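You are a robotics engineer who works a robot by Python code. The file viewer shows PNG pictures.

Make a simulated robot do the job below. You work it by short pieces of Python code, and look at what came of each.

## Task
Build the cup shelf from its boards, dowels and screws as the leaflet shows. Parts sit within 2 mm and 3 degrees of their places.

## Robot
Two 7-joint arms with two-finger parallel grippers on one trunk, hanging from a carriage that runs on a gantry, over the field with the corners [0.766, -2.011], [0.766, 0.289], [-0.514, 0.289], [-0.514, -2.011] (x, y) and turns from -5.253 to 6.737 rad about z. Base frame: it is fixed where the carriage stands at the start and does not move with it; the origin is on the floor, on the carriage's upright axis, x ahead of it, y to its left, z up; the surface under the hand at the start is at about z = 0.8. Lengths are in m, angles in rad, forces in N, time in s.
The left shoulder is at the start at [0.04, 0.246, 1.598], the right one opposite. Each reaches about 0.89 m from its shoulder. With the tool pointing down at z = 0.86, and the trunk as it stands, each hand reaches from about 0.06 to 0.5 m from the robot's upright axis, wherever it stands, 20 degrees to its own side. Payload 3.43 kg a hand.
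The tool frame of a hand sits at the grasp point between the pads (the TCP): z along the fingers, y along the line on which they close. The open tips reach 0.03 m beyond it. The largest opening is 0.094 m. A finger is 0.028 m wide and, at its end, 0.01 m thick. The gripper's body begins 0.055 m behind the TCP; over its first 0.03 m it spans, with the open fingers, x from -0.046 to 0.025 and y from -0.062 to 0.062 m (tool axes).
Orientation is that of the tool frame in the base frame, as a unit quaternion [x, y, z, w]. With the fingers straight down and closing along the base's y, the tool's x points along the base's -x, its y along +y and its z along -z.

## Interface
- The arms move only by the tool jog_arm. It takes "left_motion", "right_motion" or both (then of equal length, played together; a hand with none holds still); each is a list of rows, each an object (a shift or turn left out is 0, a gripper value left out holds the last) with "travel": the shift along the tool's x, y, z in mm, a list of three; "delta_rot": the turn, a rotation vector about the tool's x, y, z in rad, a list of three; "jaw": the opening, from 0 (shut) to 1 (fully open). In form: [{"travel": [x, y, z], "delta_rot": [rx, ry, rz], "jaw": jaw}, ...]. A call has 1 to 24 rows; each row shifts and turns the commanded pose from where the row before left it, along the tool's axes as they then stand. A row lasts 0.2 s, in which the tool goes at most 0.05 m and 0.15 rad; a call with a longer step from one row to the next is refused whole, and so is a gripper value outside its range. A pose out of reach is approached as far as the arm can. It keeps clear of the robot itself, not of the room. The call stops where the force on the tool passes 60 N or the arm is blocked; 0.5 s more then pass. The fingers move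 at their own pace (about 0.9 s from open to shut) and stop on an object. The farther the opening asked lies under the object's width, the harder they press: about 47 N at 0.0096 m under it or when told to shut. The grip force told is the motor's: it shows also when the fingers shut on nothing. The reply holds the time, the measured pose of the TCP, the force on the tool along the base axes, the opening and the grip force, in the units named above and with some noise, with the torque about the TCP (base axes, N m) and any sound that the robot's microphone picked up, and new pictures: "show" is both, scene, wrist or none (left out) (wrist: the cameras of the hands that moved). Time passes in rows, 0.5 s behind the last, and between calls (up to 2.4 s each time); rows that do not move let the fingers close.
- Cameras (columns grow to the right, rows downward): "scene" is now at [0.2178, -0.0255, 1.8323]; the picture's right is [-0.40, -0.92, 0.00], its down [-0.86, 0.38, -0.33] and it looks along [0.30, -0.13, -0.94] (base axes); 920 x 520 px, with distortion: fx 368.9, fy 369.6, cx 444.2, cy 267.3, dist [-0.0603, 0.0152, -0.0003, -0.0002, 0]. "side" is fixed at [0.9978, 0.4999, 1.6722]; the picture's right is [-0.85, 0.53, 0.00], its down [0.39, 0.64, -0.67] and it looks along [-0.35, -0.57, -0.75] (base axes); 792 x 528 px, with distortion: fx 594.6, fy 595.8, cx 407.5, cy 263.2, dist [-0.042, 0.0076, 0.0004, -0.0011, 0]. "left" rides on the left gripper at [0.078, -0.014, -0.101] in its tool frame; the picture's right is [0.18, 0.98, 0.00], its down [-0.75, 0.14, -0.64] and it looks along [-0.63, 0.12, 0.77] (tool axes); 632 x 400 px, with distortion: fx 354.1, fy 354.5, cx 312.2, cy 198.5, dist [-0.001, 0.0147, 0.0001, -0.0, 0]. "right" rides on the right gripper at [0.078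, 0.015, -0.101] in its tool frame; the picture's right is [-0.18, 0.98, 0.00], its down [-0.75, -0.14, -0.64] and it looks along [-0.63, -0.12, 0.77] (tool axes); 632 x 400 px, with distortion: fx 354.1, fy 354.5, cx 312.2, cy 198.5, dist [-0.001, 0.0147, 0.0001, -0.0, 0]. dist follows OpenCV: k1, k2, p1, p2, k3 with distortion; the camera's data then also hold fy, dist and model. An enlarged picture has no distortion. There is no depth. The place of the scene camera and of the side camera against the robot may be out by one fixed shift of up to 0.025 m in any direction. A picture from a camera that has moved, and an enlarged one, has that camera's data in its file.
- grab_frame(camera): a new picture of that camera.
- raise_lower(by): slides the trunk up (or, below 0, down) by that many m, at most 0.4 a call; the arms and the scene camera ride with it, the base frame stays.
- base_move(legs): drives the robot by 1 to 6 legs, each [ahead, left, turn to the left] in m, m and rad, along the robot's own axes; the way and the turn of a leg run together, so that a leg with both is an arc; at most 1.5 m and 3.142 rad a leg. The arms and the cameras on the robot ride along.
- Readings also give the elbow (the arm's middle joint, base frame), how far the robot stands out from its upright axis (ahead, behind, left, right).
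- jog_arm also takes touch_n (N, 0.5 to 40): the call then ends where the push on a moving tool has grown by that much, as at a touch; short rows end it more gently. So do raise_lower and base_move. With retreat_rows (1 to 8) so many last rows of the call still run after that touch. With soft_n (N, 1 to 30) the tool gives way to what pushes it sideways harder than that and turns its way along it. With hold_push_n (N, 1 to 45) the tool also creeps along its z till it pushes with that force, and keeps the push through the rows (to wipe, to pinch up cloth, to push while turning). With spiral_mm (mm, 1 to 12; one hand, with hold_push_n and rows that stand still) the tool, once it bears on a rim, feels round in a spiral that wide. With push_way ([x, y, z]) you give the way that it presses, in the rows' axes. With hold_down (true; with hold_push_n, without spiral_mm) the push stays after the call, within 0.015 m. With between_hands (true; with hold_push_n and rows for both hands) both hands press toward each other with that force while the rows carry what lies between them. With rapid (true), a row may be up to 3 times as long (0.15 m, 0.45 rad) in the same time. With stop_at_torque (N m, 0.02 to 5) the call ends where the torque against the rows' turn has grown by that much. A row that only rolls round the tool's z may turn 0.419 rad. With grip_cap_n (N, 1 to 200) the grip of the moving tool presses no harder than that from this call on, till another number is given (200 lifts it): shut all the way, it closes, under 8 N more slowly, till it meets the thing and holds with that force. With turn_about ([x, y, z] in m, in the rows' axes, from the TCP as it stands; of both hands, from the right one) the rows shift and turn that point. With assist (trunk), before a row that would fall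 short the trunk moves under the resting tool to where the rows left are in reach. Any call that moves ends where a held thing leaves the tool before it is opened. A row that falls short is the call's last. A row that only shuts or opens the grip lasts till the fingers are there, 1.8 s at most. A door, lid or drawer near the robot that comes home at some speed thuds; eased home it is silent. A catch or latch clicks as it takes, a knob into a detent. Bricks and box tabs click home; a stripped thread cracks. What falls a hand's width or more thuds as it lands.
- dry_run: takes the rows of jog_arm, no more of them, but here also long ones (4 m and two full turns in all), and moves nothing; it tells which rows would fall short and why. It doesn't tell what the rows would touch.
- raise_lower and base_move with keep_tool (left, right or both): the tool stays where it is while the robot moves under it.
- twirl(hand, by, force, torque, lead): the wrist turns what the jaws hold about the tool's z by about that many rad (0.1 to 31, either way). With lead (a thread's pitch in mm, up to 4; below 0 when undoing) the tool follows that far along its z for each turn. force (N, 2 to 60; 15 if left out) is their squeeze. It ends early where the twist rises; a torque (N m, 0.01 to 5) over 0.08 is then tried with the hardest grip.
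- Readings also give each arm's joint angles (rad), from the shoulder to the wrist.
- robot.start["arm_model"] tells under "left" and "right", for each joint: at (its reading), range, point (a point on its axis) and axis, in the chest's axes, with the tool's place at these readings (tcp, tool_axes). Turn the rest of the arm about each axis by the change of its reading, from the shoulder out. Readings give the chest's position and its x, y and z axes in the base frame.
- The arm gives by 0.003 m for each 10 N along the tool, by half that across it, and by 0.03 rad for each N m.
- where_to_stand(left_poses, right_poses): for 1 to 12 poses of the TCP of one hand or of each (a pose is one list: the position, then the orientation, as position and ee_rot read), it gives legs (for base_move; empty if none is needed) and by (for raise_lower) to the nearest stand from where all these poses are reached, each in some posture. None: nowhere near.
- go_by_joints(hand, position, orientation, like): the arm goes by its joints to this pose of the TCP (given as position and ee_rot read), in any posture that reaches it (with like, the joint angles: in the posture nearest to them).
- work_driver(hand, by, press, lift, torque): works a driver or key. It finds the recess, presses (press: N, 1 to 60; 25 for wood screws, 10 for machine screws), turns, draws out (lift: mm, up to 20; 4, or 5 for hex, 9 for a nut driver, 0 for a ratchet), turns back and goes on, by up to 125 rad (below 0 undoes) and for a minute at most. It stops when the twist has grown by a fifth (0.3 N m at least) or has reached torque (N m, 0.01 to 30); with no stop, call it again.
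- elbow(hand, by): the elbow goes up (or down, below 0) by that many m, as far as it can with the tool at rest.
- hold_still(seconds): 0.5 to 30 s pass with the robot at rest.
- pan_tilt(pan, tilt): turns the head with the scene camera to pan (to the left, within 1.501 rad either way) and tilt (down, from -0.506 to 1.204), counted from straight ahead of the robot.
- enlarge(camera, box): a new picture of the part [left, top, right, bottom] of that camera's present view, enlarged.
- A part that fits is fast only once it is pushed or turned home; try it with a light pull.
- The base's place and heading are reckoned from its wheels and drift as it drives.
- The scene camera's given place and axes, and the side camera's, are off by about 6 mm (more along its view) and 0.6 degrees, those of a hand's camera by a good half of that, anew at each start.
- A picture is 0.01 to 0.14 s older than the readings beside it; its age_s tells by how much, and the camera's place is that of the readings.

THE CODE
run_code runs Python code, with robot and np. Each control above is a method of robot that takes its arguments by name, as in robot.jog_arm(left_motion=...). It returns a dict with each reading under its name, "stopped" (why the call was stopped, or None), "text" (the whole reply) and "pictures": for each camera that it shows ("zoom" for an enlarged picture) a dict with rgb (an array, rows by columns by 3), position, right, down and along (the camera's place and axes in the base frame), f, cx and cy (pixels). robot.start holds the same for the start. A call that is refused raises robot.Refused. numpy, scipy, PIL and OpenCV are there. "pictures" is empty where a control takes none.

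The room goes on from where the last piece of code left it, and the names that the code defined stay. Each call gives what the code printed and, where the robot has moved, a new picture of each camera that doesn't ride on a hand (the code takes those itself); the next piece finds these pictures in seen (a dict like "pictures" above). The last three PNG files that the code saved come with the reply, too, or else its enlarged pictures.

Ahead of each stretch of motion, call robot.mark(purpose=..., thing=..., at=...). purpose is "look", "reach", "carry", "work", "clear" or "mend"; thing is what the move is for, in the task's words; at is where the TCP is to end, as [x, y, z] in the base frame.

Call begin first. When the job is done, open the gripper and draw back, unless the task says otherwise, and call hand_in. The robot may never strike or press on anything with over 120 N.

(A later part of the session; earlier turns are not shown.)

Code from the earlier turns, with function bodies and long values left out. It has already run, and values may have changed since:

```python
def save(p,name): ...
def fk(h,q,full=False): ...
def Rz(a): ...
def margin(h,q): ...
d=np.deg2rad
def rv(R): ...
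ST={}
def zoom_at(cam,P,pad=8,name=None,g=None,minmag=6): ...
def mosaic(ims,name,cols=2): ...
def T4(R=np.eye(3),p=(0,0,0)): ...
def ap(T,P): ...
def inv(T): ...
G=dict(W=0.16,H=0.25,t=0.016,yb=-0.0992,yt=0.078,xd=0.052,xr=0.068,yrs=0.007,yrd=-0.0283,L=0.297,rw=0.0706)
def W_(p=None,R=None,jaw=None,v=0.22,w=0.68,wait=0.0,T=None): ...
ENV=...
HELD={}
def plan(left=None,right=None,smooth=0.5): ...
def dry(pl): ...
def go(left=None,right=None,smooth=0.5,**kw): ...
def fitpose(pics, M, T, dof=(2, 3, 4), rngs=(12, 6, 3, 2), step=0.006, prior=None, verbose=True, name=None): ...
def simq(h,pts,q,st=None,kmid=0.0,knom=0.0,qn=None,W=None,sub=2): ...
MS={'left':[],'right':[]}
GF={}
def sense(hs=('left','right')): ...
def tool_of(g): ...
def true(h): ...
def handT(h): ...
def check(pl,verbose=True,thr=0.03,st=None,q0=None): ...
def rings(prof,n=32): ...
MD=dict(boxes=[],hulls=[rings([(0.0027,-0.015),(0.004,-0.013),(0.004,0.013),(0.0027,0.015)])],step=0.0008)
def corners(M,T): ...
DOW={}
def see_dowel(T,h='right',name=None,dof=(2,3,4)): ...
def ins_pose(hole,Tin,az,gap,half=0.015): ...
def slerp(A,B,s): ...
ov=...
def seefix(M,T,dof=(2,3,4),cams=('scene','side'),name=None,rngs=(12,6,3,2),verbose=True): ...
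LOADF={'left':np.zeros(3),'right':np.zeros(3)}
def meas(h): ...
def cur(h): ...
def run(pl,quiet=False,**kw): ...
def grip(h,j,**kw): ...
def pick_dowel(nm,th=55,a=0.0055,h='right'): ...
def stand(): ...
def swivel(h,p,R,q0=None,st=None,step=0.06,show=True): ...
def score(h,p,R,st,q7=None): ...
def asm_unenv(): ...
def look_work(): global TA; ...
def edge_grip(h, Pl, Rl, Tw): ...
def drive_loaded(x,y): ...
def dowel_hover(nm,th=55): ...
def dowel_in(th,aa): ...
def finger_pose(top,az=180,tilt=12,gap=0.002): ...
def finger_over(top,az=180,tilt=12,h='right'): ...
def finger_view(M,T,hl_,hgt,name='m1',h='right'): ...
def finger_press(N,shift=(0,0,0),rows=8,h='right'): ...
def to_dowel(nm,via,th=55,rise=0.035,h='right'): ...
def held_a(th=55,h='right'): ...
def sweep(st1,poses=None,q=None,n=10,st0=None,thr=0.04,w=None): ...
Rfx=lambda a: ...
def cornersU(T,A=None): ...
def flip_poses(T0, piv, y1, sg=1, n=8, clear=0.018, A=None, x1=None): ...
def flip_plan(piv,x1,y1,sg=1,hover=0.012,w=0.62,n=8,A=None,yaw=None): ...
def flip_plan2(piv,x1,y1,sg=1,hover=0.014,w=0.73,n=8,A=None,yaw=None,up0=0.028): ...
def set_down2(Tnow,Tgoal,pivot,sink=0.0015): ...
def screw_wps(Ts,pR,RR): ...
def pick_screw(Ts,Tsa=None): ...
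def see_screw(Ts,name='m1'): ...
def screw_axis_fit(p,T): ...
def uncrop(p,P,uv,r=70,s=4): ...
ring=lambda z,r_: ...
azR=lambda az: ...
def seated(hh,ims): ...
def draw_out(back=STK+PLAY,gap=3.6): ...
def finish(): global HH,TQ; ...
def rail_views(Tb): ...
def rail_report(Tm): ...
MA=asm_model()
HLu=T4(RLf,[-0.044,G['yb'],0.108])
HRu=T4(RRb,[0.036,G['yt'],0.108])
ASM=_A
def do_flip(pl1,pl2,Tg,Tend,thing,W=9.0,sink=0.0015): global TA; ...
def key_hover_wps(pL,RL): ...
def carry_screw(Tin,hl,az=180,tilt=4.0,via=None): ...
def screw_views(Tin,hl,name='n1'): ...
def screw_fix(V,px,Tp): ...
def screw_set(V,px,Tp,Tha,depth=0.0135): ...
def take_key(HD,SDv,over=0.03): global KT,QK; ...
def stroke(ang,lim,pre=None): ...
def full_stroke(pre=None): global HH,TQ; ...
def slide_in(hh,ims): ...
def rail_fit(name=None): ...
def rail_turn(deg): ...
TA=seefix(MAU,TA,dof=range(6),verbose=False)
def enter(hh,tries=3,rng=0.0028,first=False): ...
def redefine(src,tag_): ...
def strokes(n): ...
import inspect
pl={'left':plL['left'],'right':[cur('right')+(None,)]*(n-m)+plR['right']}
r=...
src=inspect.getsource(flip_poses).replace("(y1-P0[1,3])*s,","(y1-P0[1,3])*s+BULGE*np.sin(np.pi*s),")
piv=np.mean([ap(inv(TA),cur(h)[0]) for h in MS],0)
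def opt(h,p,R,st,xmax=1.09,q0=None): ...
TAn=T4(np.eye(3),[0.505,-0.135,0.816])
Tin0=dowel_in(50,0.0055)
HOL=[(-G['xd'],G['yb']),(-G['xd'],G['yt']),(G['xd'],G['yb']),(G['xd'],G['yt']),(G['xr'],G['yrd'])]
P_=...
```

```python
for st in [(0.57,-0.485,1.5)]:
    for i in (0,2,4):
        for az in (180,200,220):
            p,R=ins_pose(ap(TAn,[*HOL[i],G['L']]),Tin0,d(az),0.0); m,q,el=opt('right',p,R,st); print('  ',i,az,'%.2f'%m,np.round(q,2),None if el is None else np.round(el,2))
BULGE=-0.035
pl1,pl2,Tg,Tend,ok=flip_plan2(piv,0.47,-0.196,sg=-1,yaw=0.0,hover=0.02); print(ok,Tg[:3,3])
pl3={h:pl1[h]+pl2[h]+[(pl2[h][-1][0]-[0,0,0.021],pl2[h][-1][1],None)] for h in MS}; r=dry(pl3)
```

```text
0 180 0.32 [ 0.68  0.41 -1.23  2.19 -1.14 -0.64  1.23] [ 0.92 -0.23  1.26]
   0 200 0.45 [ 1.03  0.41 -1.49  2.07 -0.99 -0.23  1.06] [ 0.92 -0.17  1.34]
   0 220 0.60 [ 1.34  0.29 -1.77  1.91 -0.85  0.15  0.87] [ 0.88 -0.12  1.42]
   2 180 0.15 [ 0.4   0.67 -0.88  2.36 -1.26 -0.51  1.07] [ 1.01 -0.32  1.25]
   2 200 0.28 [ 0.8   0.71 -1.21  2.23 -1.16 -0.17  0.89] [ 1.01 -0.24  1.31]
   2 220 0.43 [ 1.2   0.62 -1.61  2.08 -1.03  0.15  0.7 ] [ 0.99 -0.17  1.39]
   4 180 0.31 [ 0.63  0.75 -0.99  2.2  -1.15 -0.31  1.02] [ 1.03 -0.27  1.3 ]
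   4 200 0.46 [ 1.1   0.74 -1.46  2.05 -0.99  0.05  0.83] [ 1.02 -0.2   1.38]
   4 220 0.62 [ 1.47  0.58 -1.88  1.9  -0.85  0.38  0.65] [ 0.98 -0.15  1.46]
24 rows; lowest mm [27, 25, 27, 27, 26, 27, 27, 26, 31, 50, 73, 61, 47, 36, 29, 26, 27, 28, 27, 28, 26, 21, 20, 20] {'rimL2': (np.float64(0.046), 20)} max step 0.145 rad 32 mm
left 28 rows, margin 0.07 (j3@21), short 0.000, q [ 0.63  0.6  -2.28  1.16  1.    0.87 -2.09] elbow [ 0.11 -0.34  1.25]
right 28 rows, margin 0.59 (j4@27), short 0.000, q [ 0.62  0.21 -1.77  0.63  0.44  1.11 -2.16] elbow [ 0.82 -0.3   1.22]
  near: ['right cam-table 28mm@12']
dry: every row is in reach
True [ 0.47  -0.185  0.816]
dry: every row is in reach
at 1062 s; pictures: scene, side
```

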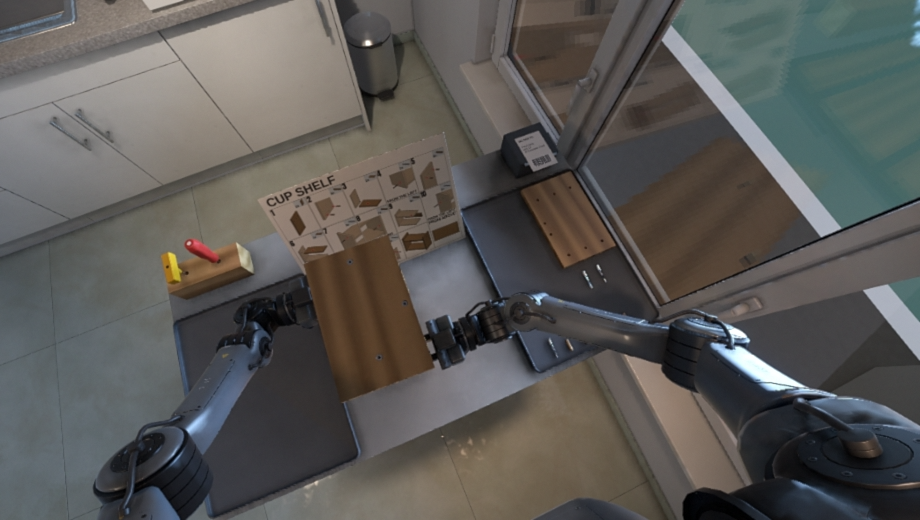

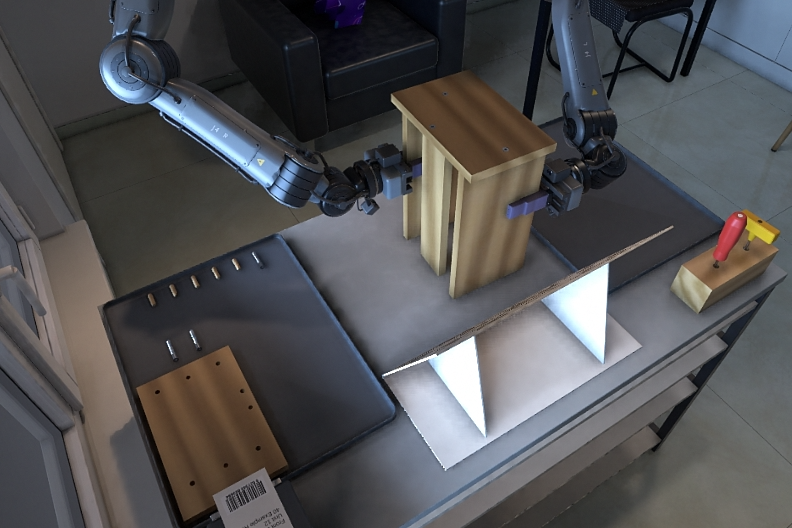

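```python
pl1,pl2,Tg,Tend,ok=flip_plan2(piv,0.495,-0.196,sg=-1,yaw=0.0,hover=0.02); print(ok,Tg[:3,3])
if ok:
    robot.mark(purpose='carry',thing='half-built shelf, free ends up',at=[float(v) for v in pl2['right'][-1][0]+[0.015,0.05,-0.02]])
    for h in MS: LOADF[h]=np.array([0,0,-9.0])
    r=run(pl1)
    if not r['stopped']: r=run(pl2)
    if not r['stopped']:
        TA=seefix(MA,Tend,dof=range(6),name='m1',rngs=(16,8,4,2)); e=TA[:3,3]-Tend[:3,3]; a=np.rad2deg(rv(TA[:3,:3]@Tg[:3,:3].T)); print(np.round(1000*e,1),np.round(a,2))
```

```text
24 rows; lowest mm [27, 25, 27, 27, 26, 27, 27, 26, 31, 50, 73, 61, 47, 36, 29, 26, 27, 28, 27, 28, 26, 21, 20, 20] {} max step 0.145 rad 32 mm
left 28 rows, margin 0.08 (j3@21), short 0.000, q [ 0.64  0.56 -2.3   1.18  0.98  0.82 -2.11] elbow [ 0.12 -0.33  1.25]
right 28 rows, margin 0.62 (j4@27), short 0.000, q [ 0.62  0.26 -1.76  0.66  0.45  1.13 -2.16] elbow [ 0.83 -0.3   1.22]
  near: ['right cam-table 28mm@12']
dry: every row is in reach
True [ 0.495 -0.185  0.816]
left p [ 0.4546 -0.0424  1.0157] F [0.5, -1.9, -8.6] T [-0.02, 0.25, 0.01] w 0.0200 gf 47 q [ 0.8   0.43 -1.76  0.79  0.4   1.22  1.09] | off mm [-0.4  0.1 -0.6] mrad [-0.  2.  1.]
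right p [ 0.5252 -0.2242  1.0196] F [-0.2, 0.3, -9.1] T [0.13, -0.02, -0.09] w 0.0202 gf 47 q [ 0.17  0.59 -0.98  1.49 -0.56  0.65  0.16] | off mm [-0.6 -1.1  1.5] mrad [-3. -1. -1.]
   ['time: 1063.7'] chest z 1.4965
left p [ 0.4516 -0.2863  0.947 ] F [0.1, -1.3, -6.3] T [0.1, -0.26, -0.18] w 0.0200 gf 47 q [ 0.59  0.63 -2.12  1.24  0.74  0.9  -2.27] | off mm [-0.8 -1.6  2.2] mrad [-3. -8. -4.]
right p [ 0.5311 -0.1095  0.9425] F [-0.9, 2.3, -11.3] T [0.29, 0.26, -0.02] w 0.0202 gf 47 q [ 0.61  0.24 -1.76  0.63  0.49  1.15 -2.12] | off mm [ 0.3 -2.2 -0.9] mrad [-4.  7. -1.]
   ['time: 1069.1'] chest z 1.4961
   scene 494 pts, median |e| 0.23 px
   side 543 pts, median |e| 0.23 px
  pose [ 0.4949 -0.1877  0.8363] euler zyx deg [-0.14  0.43 -0.29]
[-0.1 -2.7  0.3] [-0.29  0.43 -0.14]
at 1069 s; pictures: scene, side, m1.png
```

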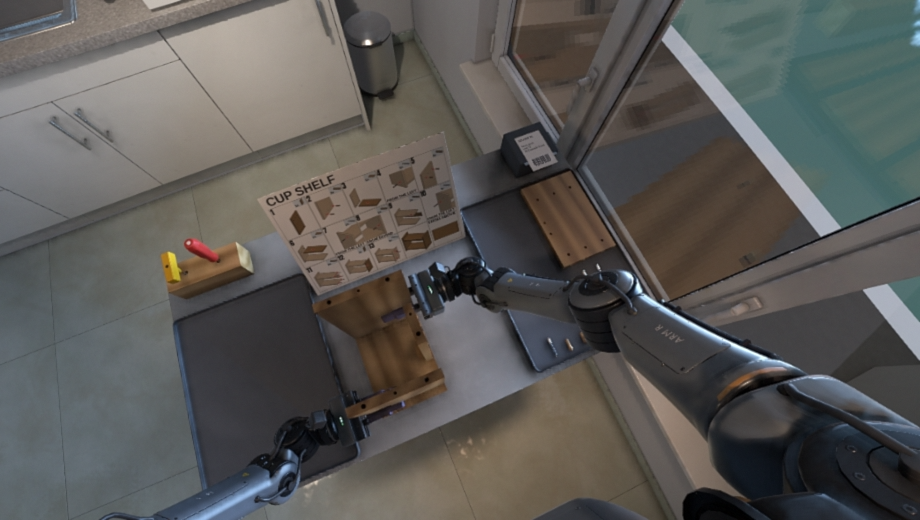

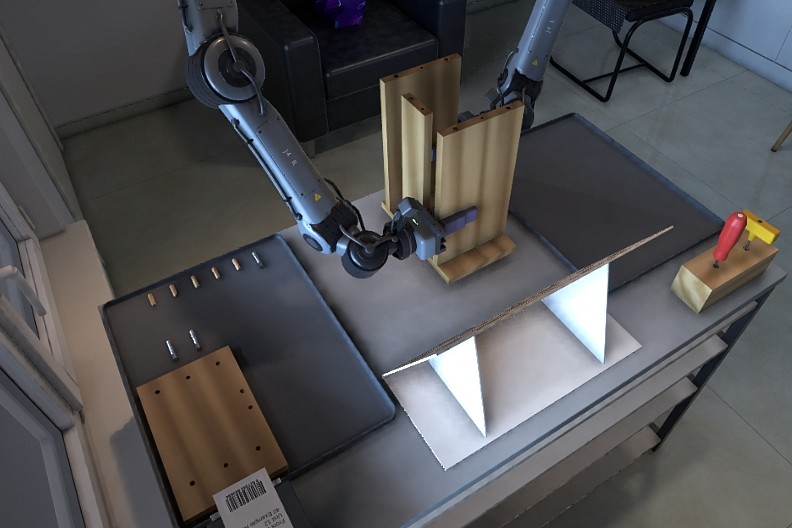

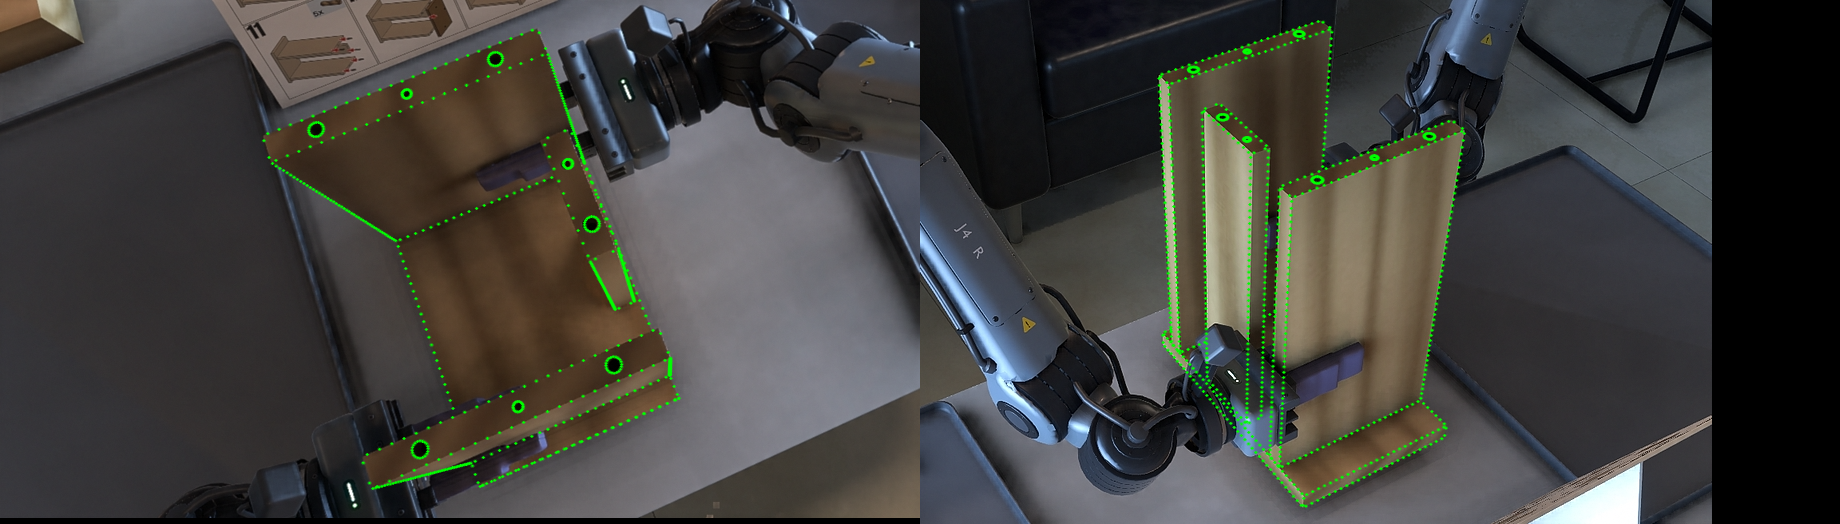

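```python
s=stand(); r,sh=drive_loaded(s[0]+0.008,s[1]+0.053)
if not r['stopped']:
    T_=TA.copy(); T_[:3,3]+=sh; TA=seefix(MA,T_,dof=range(6),rngs=(16,8,4,2)); print(TA[:3,3]-T_[:3,3])
    Tg=T4(np.eye(3),[TA[0,3],TA[1,3],0.816])
    if np.linalg.norm(TA[:3,3]-T_[:3,3])<0.004:
        r=set_down2(TA,Tg,piv,sink=0.001); TA=Tg.copy(); look_work(); print(TA)
```

```text
left p [ 0.4602 -0.2326  0.9465] F [1.5, -1.1, -6.1] T [0.14, -0.2, -0.14] w 0.0200 gf 47 q [ 0.59  0.63 -2.12  1.24  0.74  0.9  -2.27] | off mm [-1.5 -1.4  1. ] mrad [ -1. -11.  -9.]
right p [ 0.5413 -0.0561  0.9444] F [-1.1, 0.7, -11.0] T [0.27, 0.26, -0.02] w 0.0202 gf 47 q [ 0.61  0.24 -1.77  0.63  0.49  1.15 -2.12] | off mm [ 1.  -2.4  0.3] mrad [-3.  7. -5.]
   ['time: 1070.5'] chest z 1.4961
   stand [ 0.5345 -0.4809  1.5692  1.4961]
   scene 502 pts, median |e| 0.22 px
   side 555 pts, median |e| 0.25 px
  pose [ 0.5042 -0.134   0.8369] euler zyx deg [-0.37  0.34 -0.3 ]
[-0.0001  0.0001 -0.0001]
left p [ 0.46   -0.2328  0.9253] F [-3.6, -0.9, 6.3] T [-0.02, 0.11, 0.48] w 0.0200 gf 47 q [ 0.51  0.58 -2.04  1.11  0.76  0.97 -2.25] | off mm [-2.  -0.7  2.4] mrad [ -2. -12.  -7.]
right p [ 0.5393 -0.0559  0.9243] F [-0.9, 0.5, -3.5] T [0.1, -0.98, -0.42] w 0.0202 gf 47 q [ 0.57  0.12 -1.69  0.39  0.4   1.29 -2.19] | off mm [ 0.4 -1.9  1.4] mrad [-6.  7. -5.]
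   ['time: 1072.7'] chest z 1.4965
[[ 1.     -0.0012 -0.0011  0.5042]
 [ 0.0013  1.      0.0003 -0.1332]
 [ 0.0011 -0.0003  1.      0.8165]
 [ 0.      0.      0.      1.    ]]
at 1073 s; pictures: scene, side, 3020_zoom.png, 3025_zoom.png, 3027_zoom.png
```

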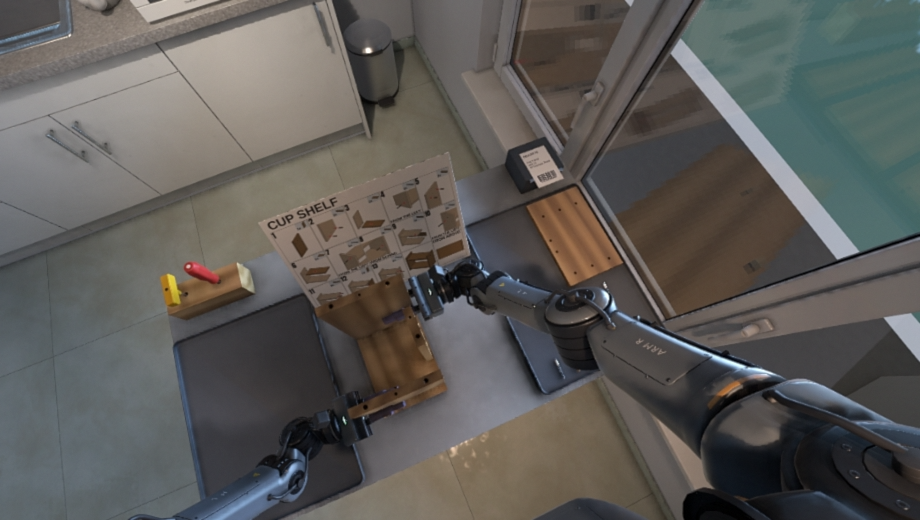

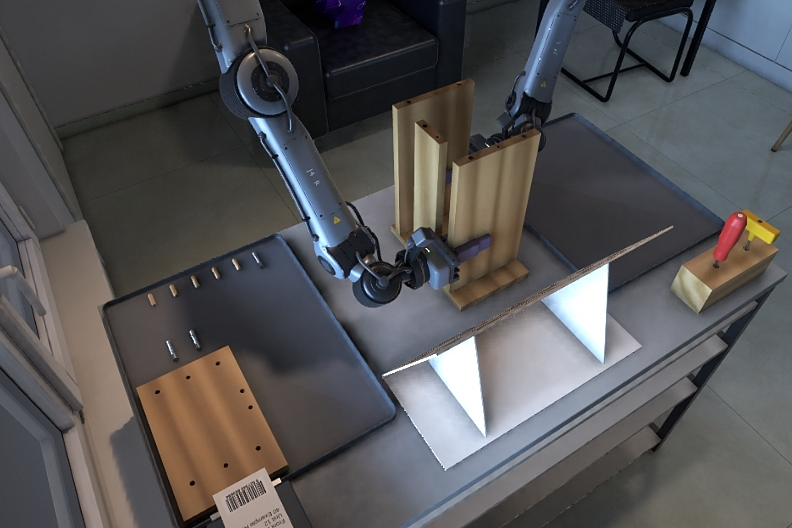

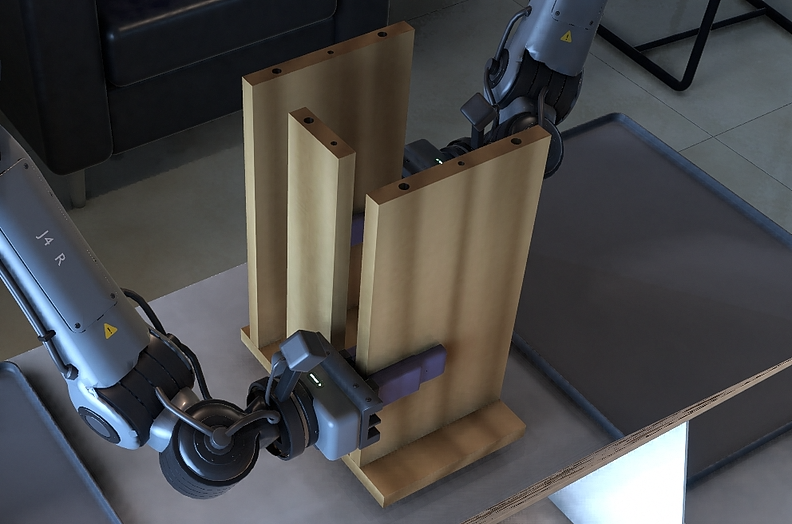

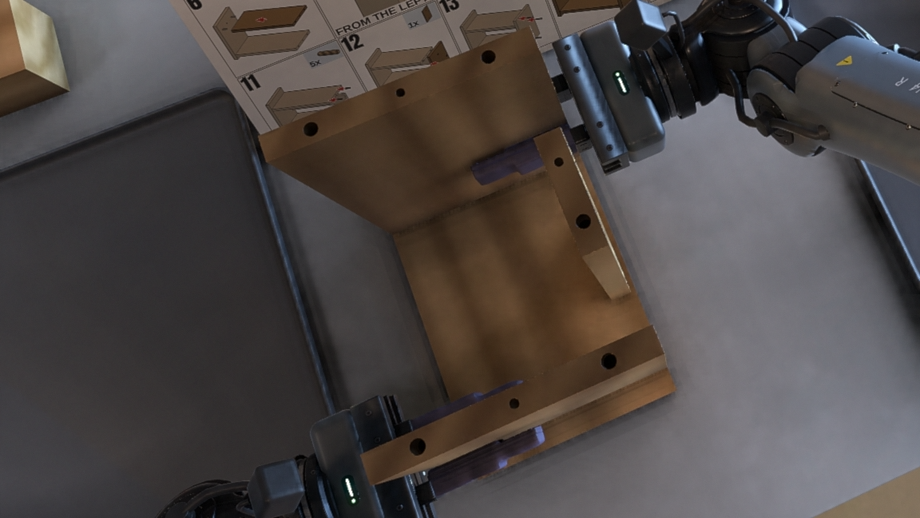

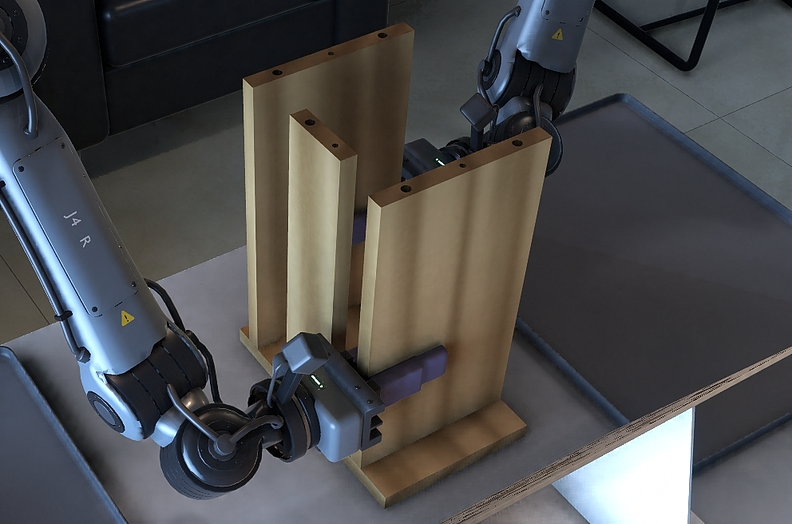

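```python
p0,R0=cur('right'); pm=meas('right')[0]; ph,Rh=dowel_hover('n1',50)
wps=[W_(jaw=0.45,wait=0.4),W_(p0-R0[:,2]*0.085+[0,0,0.01],v=0.15),W_([0.74,-0.15,0.95],slerp(R0,Rh,0.3),jaw=0.28),W_([0.85,-0.30,0.92],slerp(R0,Rh,0.72)),W_(ph+[0,-0.008,0.04],slerp(R0,Rh,0.97)),W_(ph+[0,0,0.012],Rh,v=0.15),W_(ph,v=0.05)]
pl=plan(right=wps,smooth=0.3); check(pl,thr=0.02); r=dry(pl); print(ph)
```

```text
right 21 rows, margin 0.20 (j5@17), short 0.000, q [-0.18  0.86 -1.68  1.36  1.21 -0.26 -2.  ] elbow [ 1.02 -0.49  1.26]
  near: ['right fing-trayR 6mm@20', 'right fing-rimR 9mm@20', 'right body-shB 10mm@0', 'right fing-table 10mm@20', 'right fing-shB 11mm@0', 'right body-rail 14mm@0', 'right fing-rail 17mm@2']
dry: every row is in reach
[ 0.8939 -0.3566  0.84  ]
at 1073 s; pictures: scene, side
```

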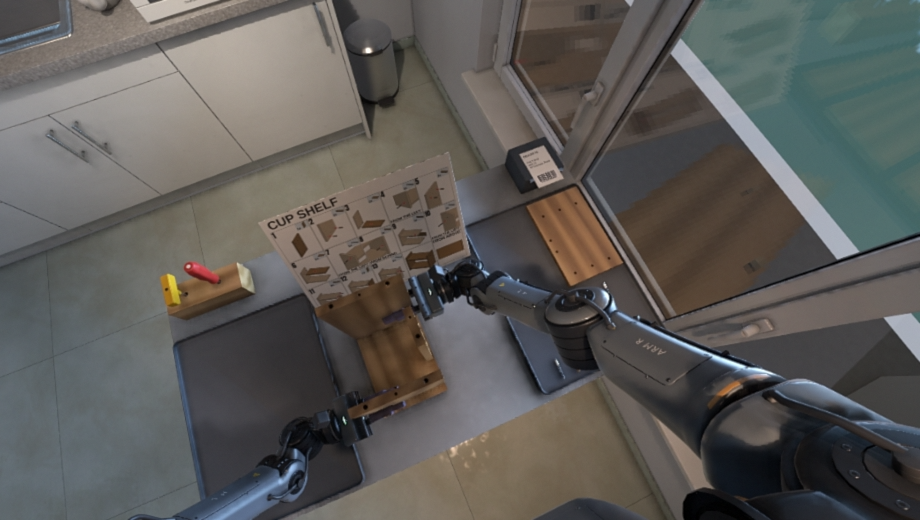

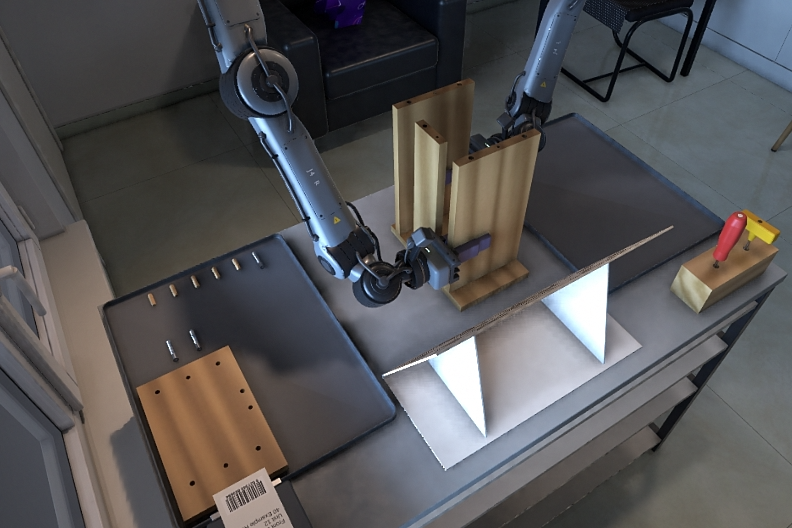

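```python
robot.mark(purpose='reach',thing='dowel',at=[float(v) for v in ph]); r=run(pl)
if not r['stopped']:
    Tin=pick_dowel('n1',50)
    if Tin is not None:
        print(Tin); save(zoom_at('right',corners(MD,handT('right')@Tin),40)['rgb'],'d1.png')
look_work(); print(TA, ST['left_wrist_force'],ST['left_wrist_torque'])
```

```text
right p [ 0.8933 -0.3624  0.8382] F [-0.8, -0.4, -0.6] T [0.03, 0.01, 0.0] w 0.0262 gf 0 q [-0.19  0.85 -1.68  1.34  1.22 -0.25 -1.99] | off mm [-0.6 -5.9 -1.8] mrad [-1. 12. -2.]
   ['time: 1078.7'] chest z 1.4963
   right 36 pts, median |e| 0.08 px
  pose [ 0.894  -0.3299  0.808 ] euler zyx deg [  0.58   0.   -90.  ]
aim [ 0.8938 -0.3541  0.834 ] from [ 0.8931 -0.3613  0.8383]
right p [ 0.8934 -0.3543  0.8349] F [0.4, -0.4, -1.1] T [0.03, 0.02, 0.0] w 0.0262 gf 0 q [-0.18  0.85 -1.67  1.34  1.2  -0.26 -1.99] | off mm [-0.4 -0.1  3.9] mrad [-4.  5. -9.]
   ['time: 1080.4', "stopped in row 6 (right hand): the force on the tool changed by as much as was asked; the commanded pose now lies on the row's line, as far along as the tool got"] chest z 1.4961
   right 27 pts, median |e| 0.04 px
  pose [ 0.8943 -0.3269  0.808 ] euler zyx deg [  0.53   0.   -90.  ]
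a 1.9 mm, lateral 0.5 mm, corner z 0.8055
[[ 1.      0.005  -0.0007  0.5043]
 [-0.005   1.      0.0001 -0.1341]
 [ 0.0007 -0.0001  1.      0.8165]
 [ 0.      0.      0.      1.    ]] [0.0, -1.1, -4.1] [0.09, -0.41, 0.19]
at 1080 s; pictures: scene, side, 3038_zoom.png, 3040_zoom.png, 3042_zoom.png
```

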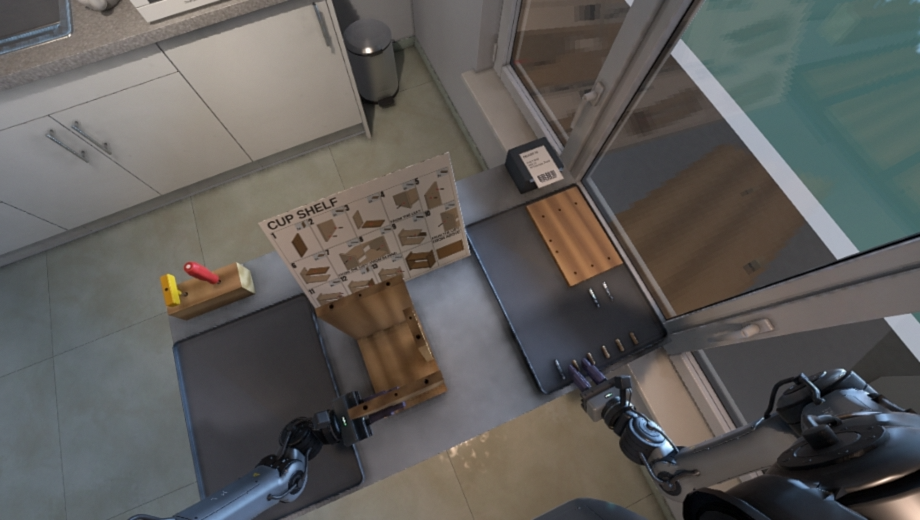

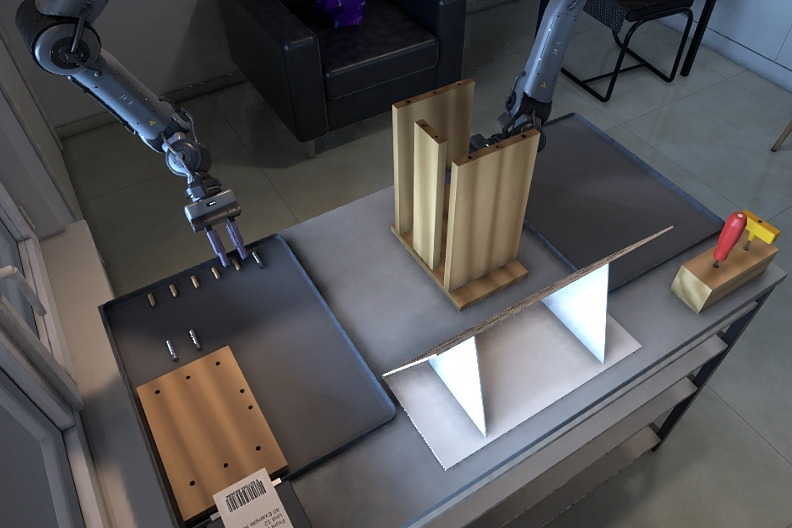

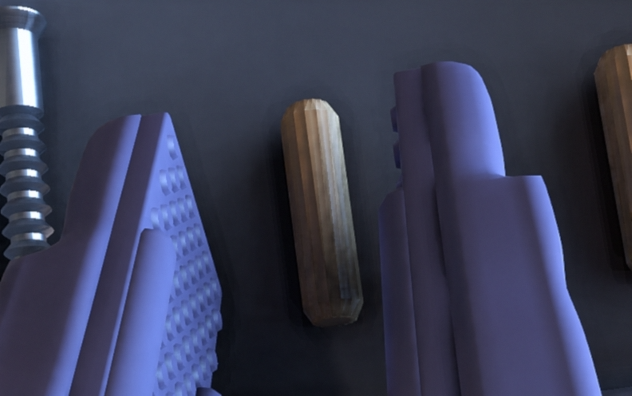

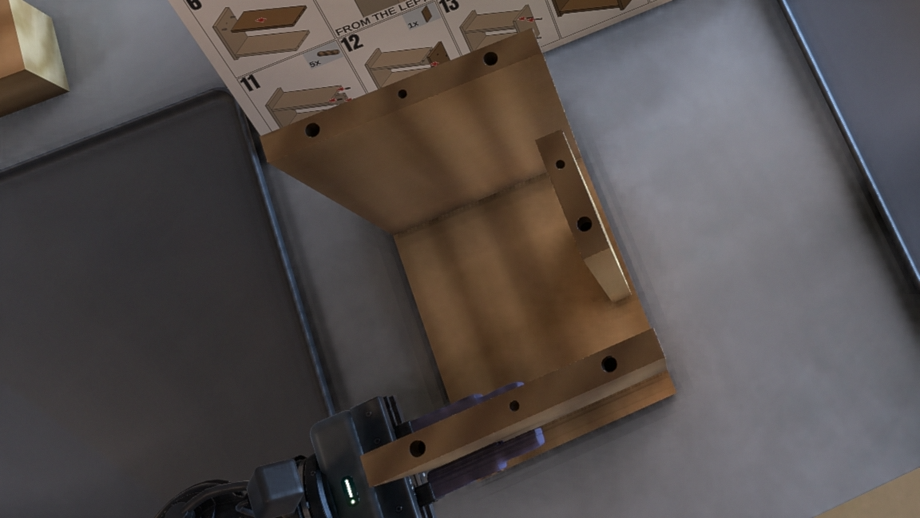

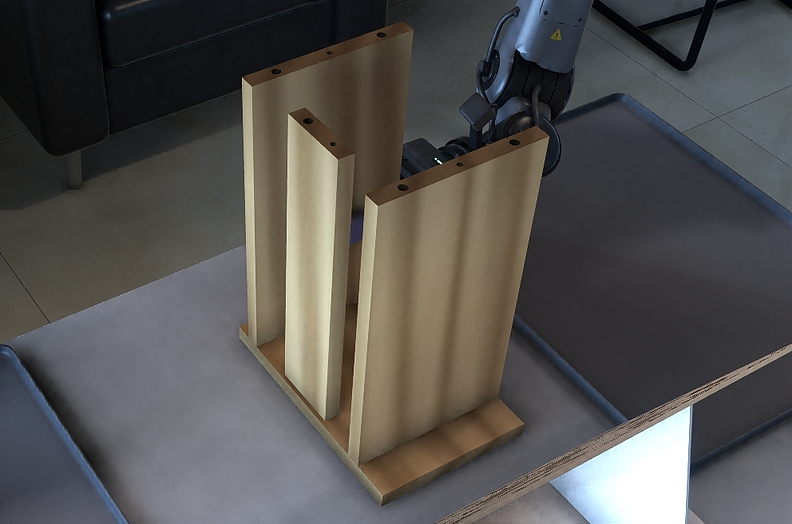

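```python
ims=[]
for nm in ['n1','n2','n3','n4','n5']:
    T0=DOW[nm]['T']; ps=[zoom_at(c,corners(MD,T0),10) for c in ('scene','side')]
    Tn=fitpose(ps,MD,T0,dof=(2,3,4),rngs=(14,8,4,2),verbose=False); print(nm,np.round(1000*(Tn[:3,3]-T0[:3,3]),1))
    if nm=='n1': 
        Th=handT('right'); Mf=dict(boxes=[([-0.014,0.013,-0.01],[0.014,0.023,0.03]),([-0.014,-0.023,-0.01],[0.014,-0.013,0.03])],holes=[],wood=False)
        ims=[ov(p,(MD,Tn),(Mf,Th)) for p in ps]; T1=Tn
mosaic(ims,'m2'); cz=ap(handT('right'),[-0.014,0,0.03]); print(cz,T1[:3,3], meas('right')[0],cur('right')[0],true('right')[0])
```

```text
n1 [-0.1  0.5  0. ]
n2 [-0.1  0.4  0. ]
n3 [-0.2  0.6  0. ]
n4 [-0.1  0.6  0. ]
n5 [-0.1  0.5  0. ]
[ 0.8937 -0.3401  0.8055] [ 0.8939 -0.3326  0.808 ] [ 0.8934 -0.3543  0.8349] [ 0.8934 -0.3543  0.8349] [ 0.8939 -0.3539  0.8356]
at 1080 s; pictures: m2.png
```

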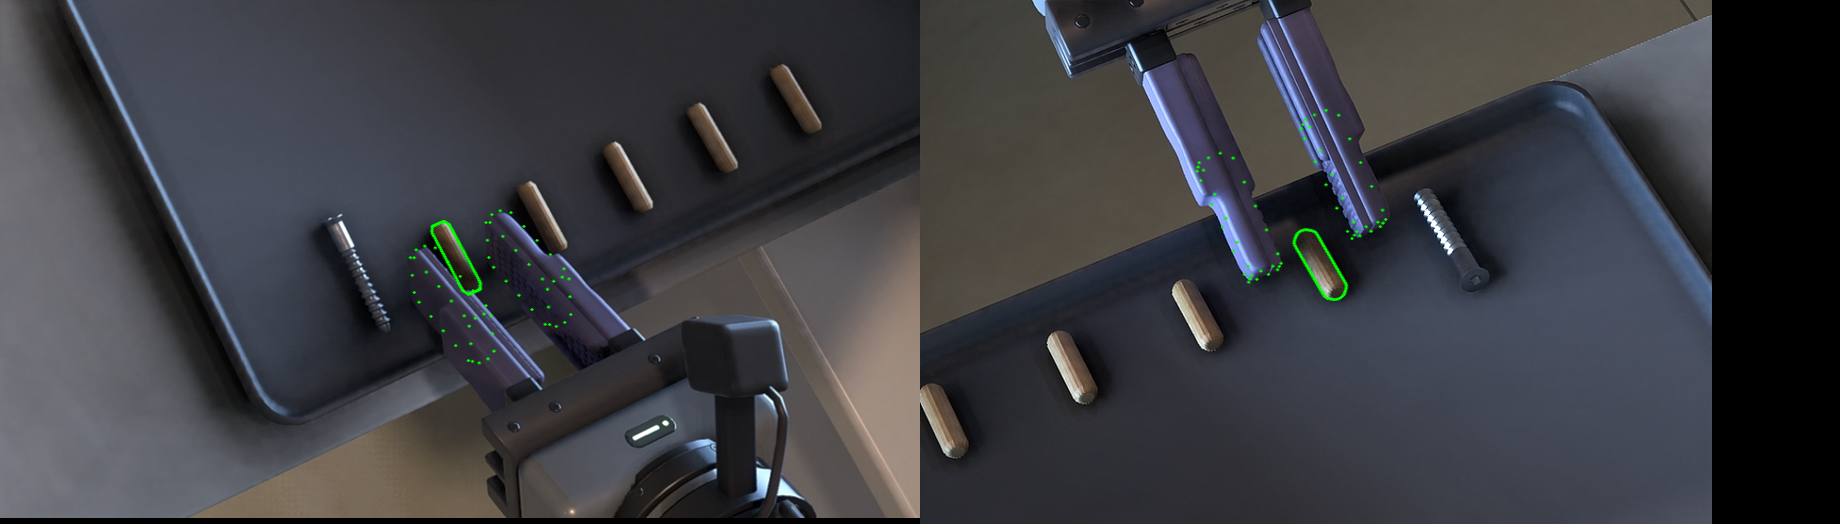

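```python
sense(['right']); p=zoom_at('right',corners(MD,T1),45,g=GF['right']); Td,p2=see_dowel(T1); print(Td[:3,3])
Th=handT('right'); pos,R=tool_of(p); print(pos-Th[:3,3],1000*rv(R@Th[:3,:3].T), 1000*rv(meas('right')[1]@Th[:3,:3].T), 1000*rv(cur('right')[1]@Th[:3,:3].T))
mosaic([ov(p,(MD,T1),(Mf,Th)),ov(p2,(MD,Td))],'m3')
```

```text
right 27 pts, median |e| 0.03 px
  pose [ 0.8943 -0.3264  0.808 ] euler zyx deg [  0.54   0.   -90.  ]
[ 0.8943 -0.3264  0.808 ]
[0. 0. 0.] [0. 0. 0.] [-0.4477 -0.5516 -0.0653] [-0.4464 -0.5501 -0.0651]
at 1080 s; pictures: m3.png
```

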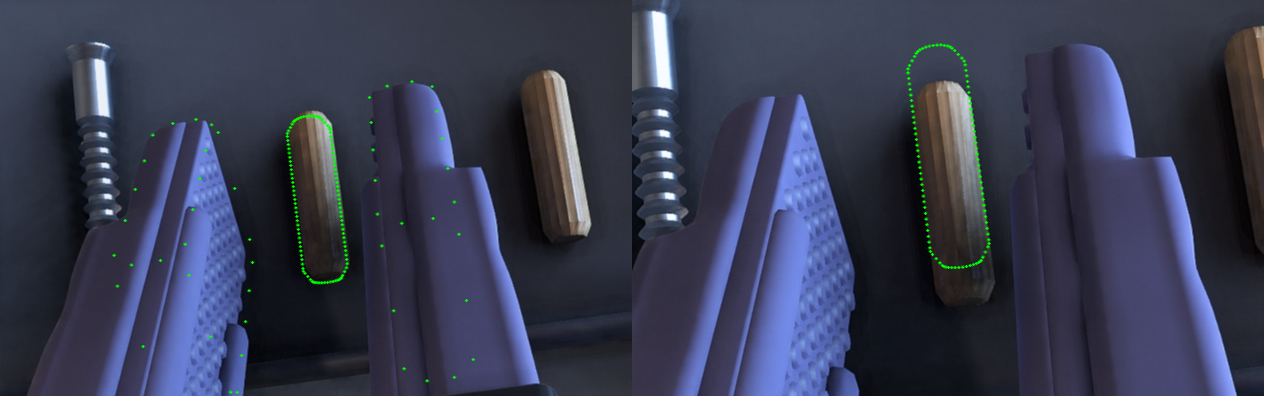

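```python
redefine('''def see_dowel(T,h='right',name=None,dof=(2,3,4)):
    if h not in GF or GF[h]['t']!=ST['time']: sense([h])
    p=zoom_at(h,corners(MD,T),25,g=GF[h]); im=cv2.GaussianBlur(p['rgb'].astype(np.float32),(0,0),1.5); c=(im[...,0]-im[...,2])/(im.sum(2)+20); best=(-9,T)
    Po,To=samples(dict(MD,wood=False),ap(inv(T),p['position'])); Pw=ap(T,Po); uv=pproj(p,Pw); t=pproj(p,Pw+1e-4*To@T[:3,:3].T)-uv; t/=np.linalg.norm(t,axis=1)[:,None]; n=np.c_[-t[:,1],t[:,0]]; n*=np.sign(((uv-uv.mean(0))*n).sum(1))[:,None]
    w=1+3*np.abs(n@np.linalg.svd(uv-uv.mean(0))[2][0])
    for dx in np.arange(-0.004,0.0041,0.0002):
        for dy in np.arange(-0.005,0.0051,0.0002):
            u=pproj(p,Pw+[dx,dy,0]); sc=(w*np.clip(map_coordinates(c,(u-3*n).T[::-1],order=1)-map_coordinates(c,(u+3*n).T[::-1],order=1),-0.05,0.12)).mean()
            if sc>best[0]: best=(sc,T4(T[:3,:3],T[:3,3]+[dx,dy,0]))
    print('   dowel seen',np.round(1000*(best[1][:3,3]-T[:3,3]),1),'score %.2f'%best[0]); return best[1],p
''','see_dowel2')
for nm in ['n1','n2','n3','n4','n5']: DOW[nm]['T'][1,3]+=0.0005
Td,p=see_dowel(DOW['n1']['T']); save(ov(p,(MD,Td)),'d2.png')
Th=handT('right'); cz=ap(Th,[-0.014,0,0.03]); u=Td[:3,2]; aa=(cz-(Td[:3,3]-0.015*u))@u; print(aa,ap(inv(Th),Td[:3,3])[1],u)
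```

```text
dowel seen [0.4 0.8 0. ] score 0.18
0.006727757830669248 0.0007108650544054296 [0.0048 1.     0.    ]
at 1080 s; pictures: d2.png
```

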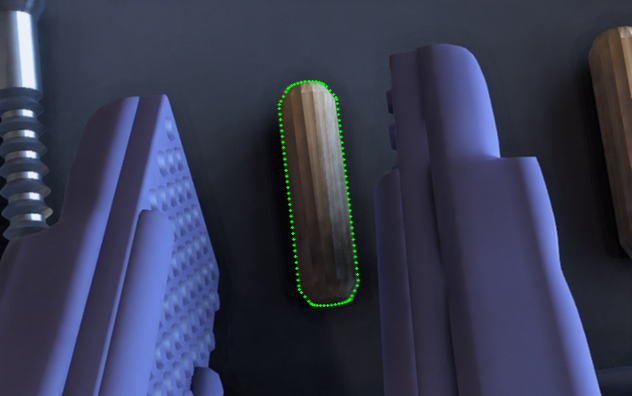

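```python
p0,R0=cur('right'); r=go(right=[W_(p0+[0,-0.002,-0.0004],v=0.02)],smooth=0.1)
grip('right',0,grip_cap_n=30); print(ST['right_grip_width'],ST['right_wrist_force']); sense(['right'])
Tin,im=held_a(50); save(im,'d3.png')
```

```text
right p [ 0.892  -0.355   0.8342] F [-0.3, 0.1, -0.2] T [-0.03, 0.02, 0.01] w 0.0262 gf 0 q [-0.18  0.85 -1.67  1.34  1.2  -0.26 -1.99] | off mm [-1.5  1.2 -0.3] mrad [ 0. -1. -0.]
   ['time: 1080.9'] chest z 1.4962
right p [ 0.8925 -0.356   0.8343] F [0.0, 0.6, -0.8] T [0.0, 0.0, 0.0] w 0.0065 gf 39 q [-0.18  0.85 -1.68  1.34  1.2  -0.25 -1.99] | off mm [-0.2 -0.3 -0.1] mrad [ 1.  1. 12.]
   ['time: 1082.4'] chest z 1.4962
0.0065 [0.0, 0.6, -0.8]
held: a 5.4 mm
at 1082 s; pictures: scene, side, d3.png
```

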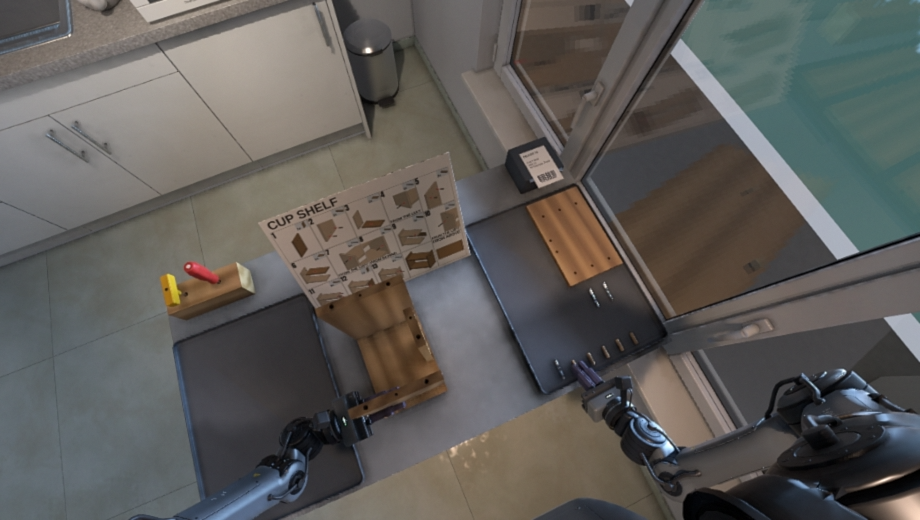

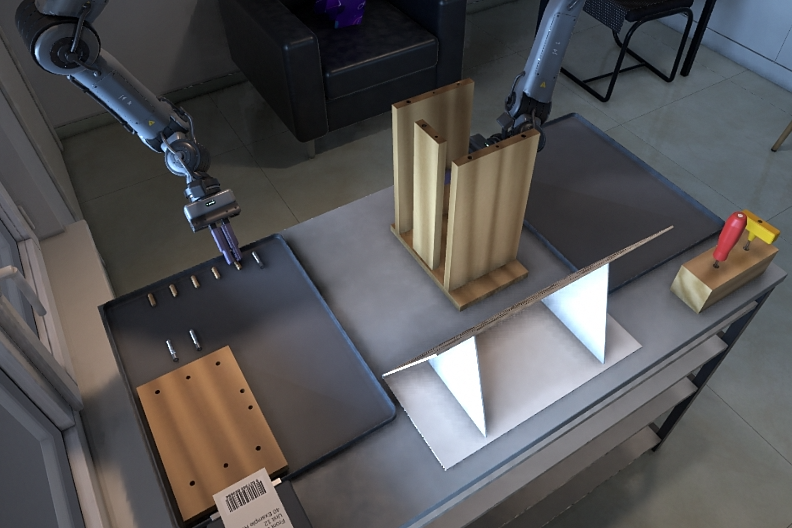

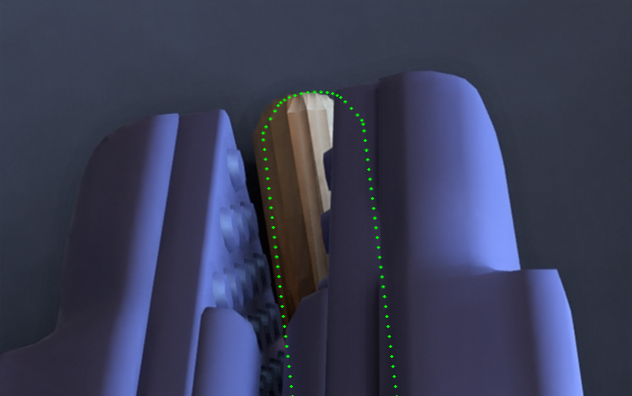

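```python
Tin[1,3]=-0.0008
def dowel_carry_plan(Tin,hole,az,gap=0.004,h='right'):
    HELD[h]=ap(Tin,rings([(0.004,-0.015),(0.004,0.015)],8)); pi_,Ri=ins_pose(hole,Tin,d(az),gap); p0,R0=cur(h); S=lambda s: slerp(R0,Ri,s)
    a=p0+[-0.03,0.01,0.10]; c=pi_+[0.07,0,0.045]; b=np.array([max(0.70,0.5*(a[0]+c[0])+0.03),0.5*(a[1]+c[1]),1.11])
    wps=[W_(p0+[0,0,0.02],v=0.12),W_(a,S(0.18)),W_(b,S(0.6)),W_(c,S(0.92)),W_(pi_+[0.005,0,0.018],Ri,v=0.15),W_(pi_,v=0.05)]
    pl=plan(**{h:wps},smooth=0.3); rep=check(pl,thr=0.025); r=dry(pl); return pl,'every row' in r['text']
HLS=[np.array([x,y,G['L']]) for x,y in HOL]
hl=HLS[0]; pl,ok=dowel_carry_plan(Tin,ap(TA,hl),200)
```

```text
right 21 rows, margin 0.03 (j5@12), short 0.037, q [ 0.8   0.47 -1.21  2.14 -1.23 -0.28  1.  ] elbow [ 0.91 -0.21  1.29]
  near: ['right held-shA 4mm@20', 'right held-trayR 8mm@0', 'right fing-trayR 8mm@0', 'right fing-shA 11mm@20', 'right fing-rimR 11mm@0', 'right held-table 12mm@0', 'right fing-table 12mm@0', 'right held-rimR 15mm@0', 'right elbow-window 18mm@7']
dry: right hand would fall short: row 9, 10, 11, 13 (row 9: joint 4 at its end (1 is at the shoulder); short by 0.013 m and 0.035 rad; another posture of the arm reaches the last pose; with assist the robot looks for a place from which the rows are in reach)
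at 1082 s; pictures: scene, side
```

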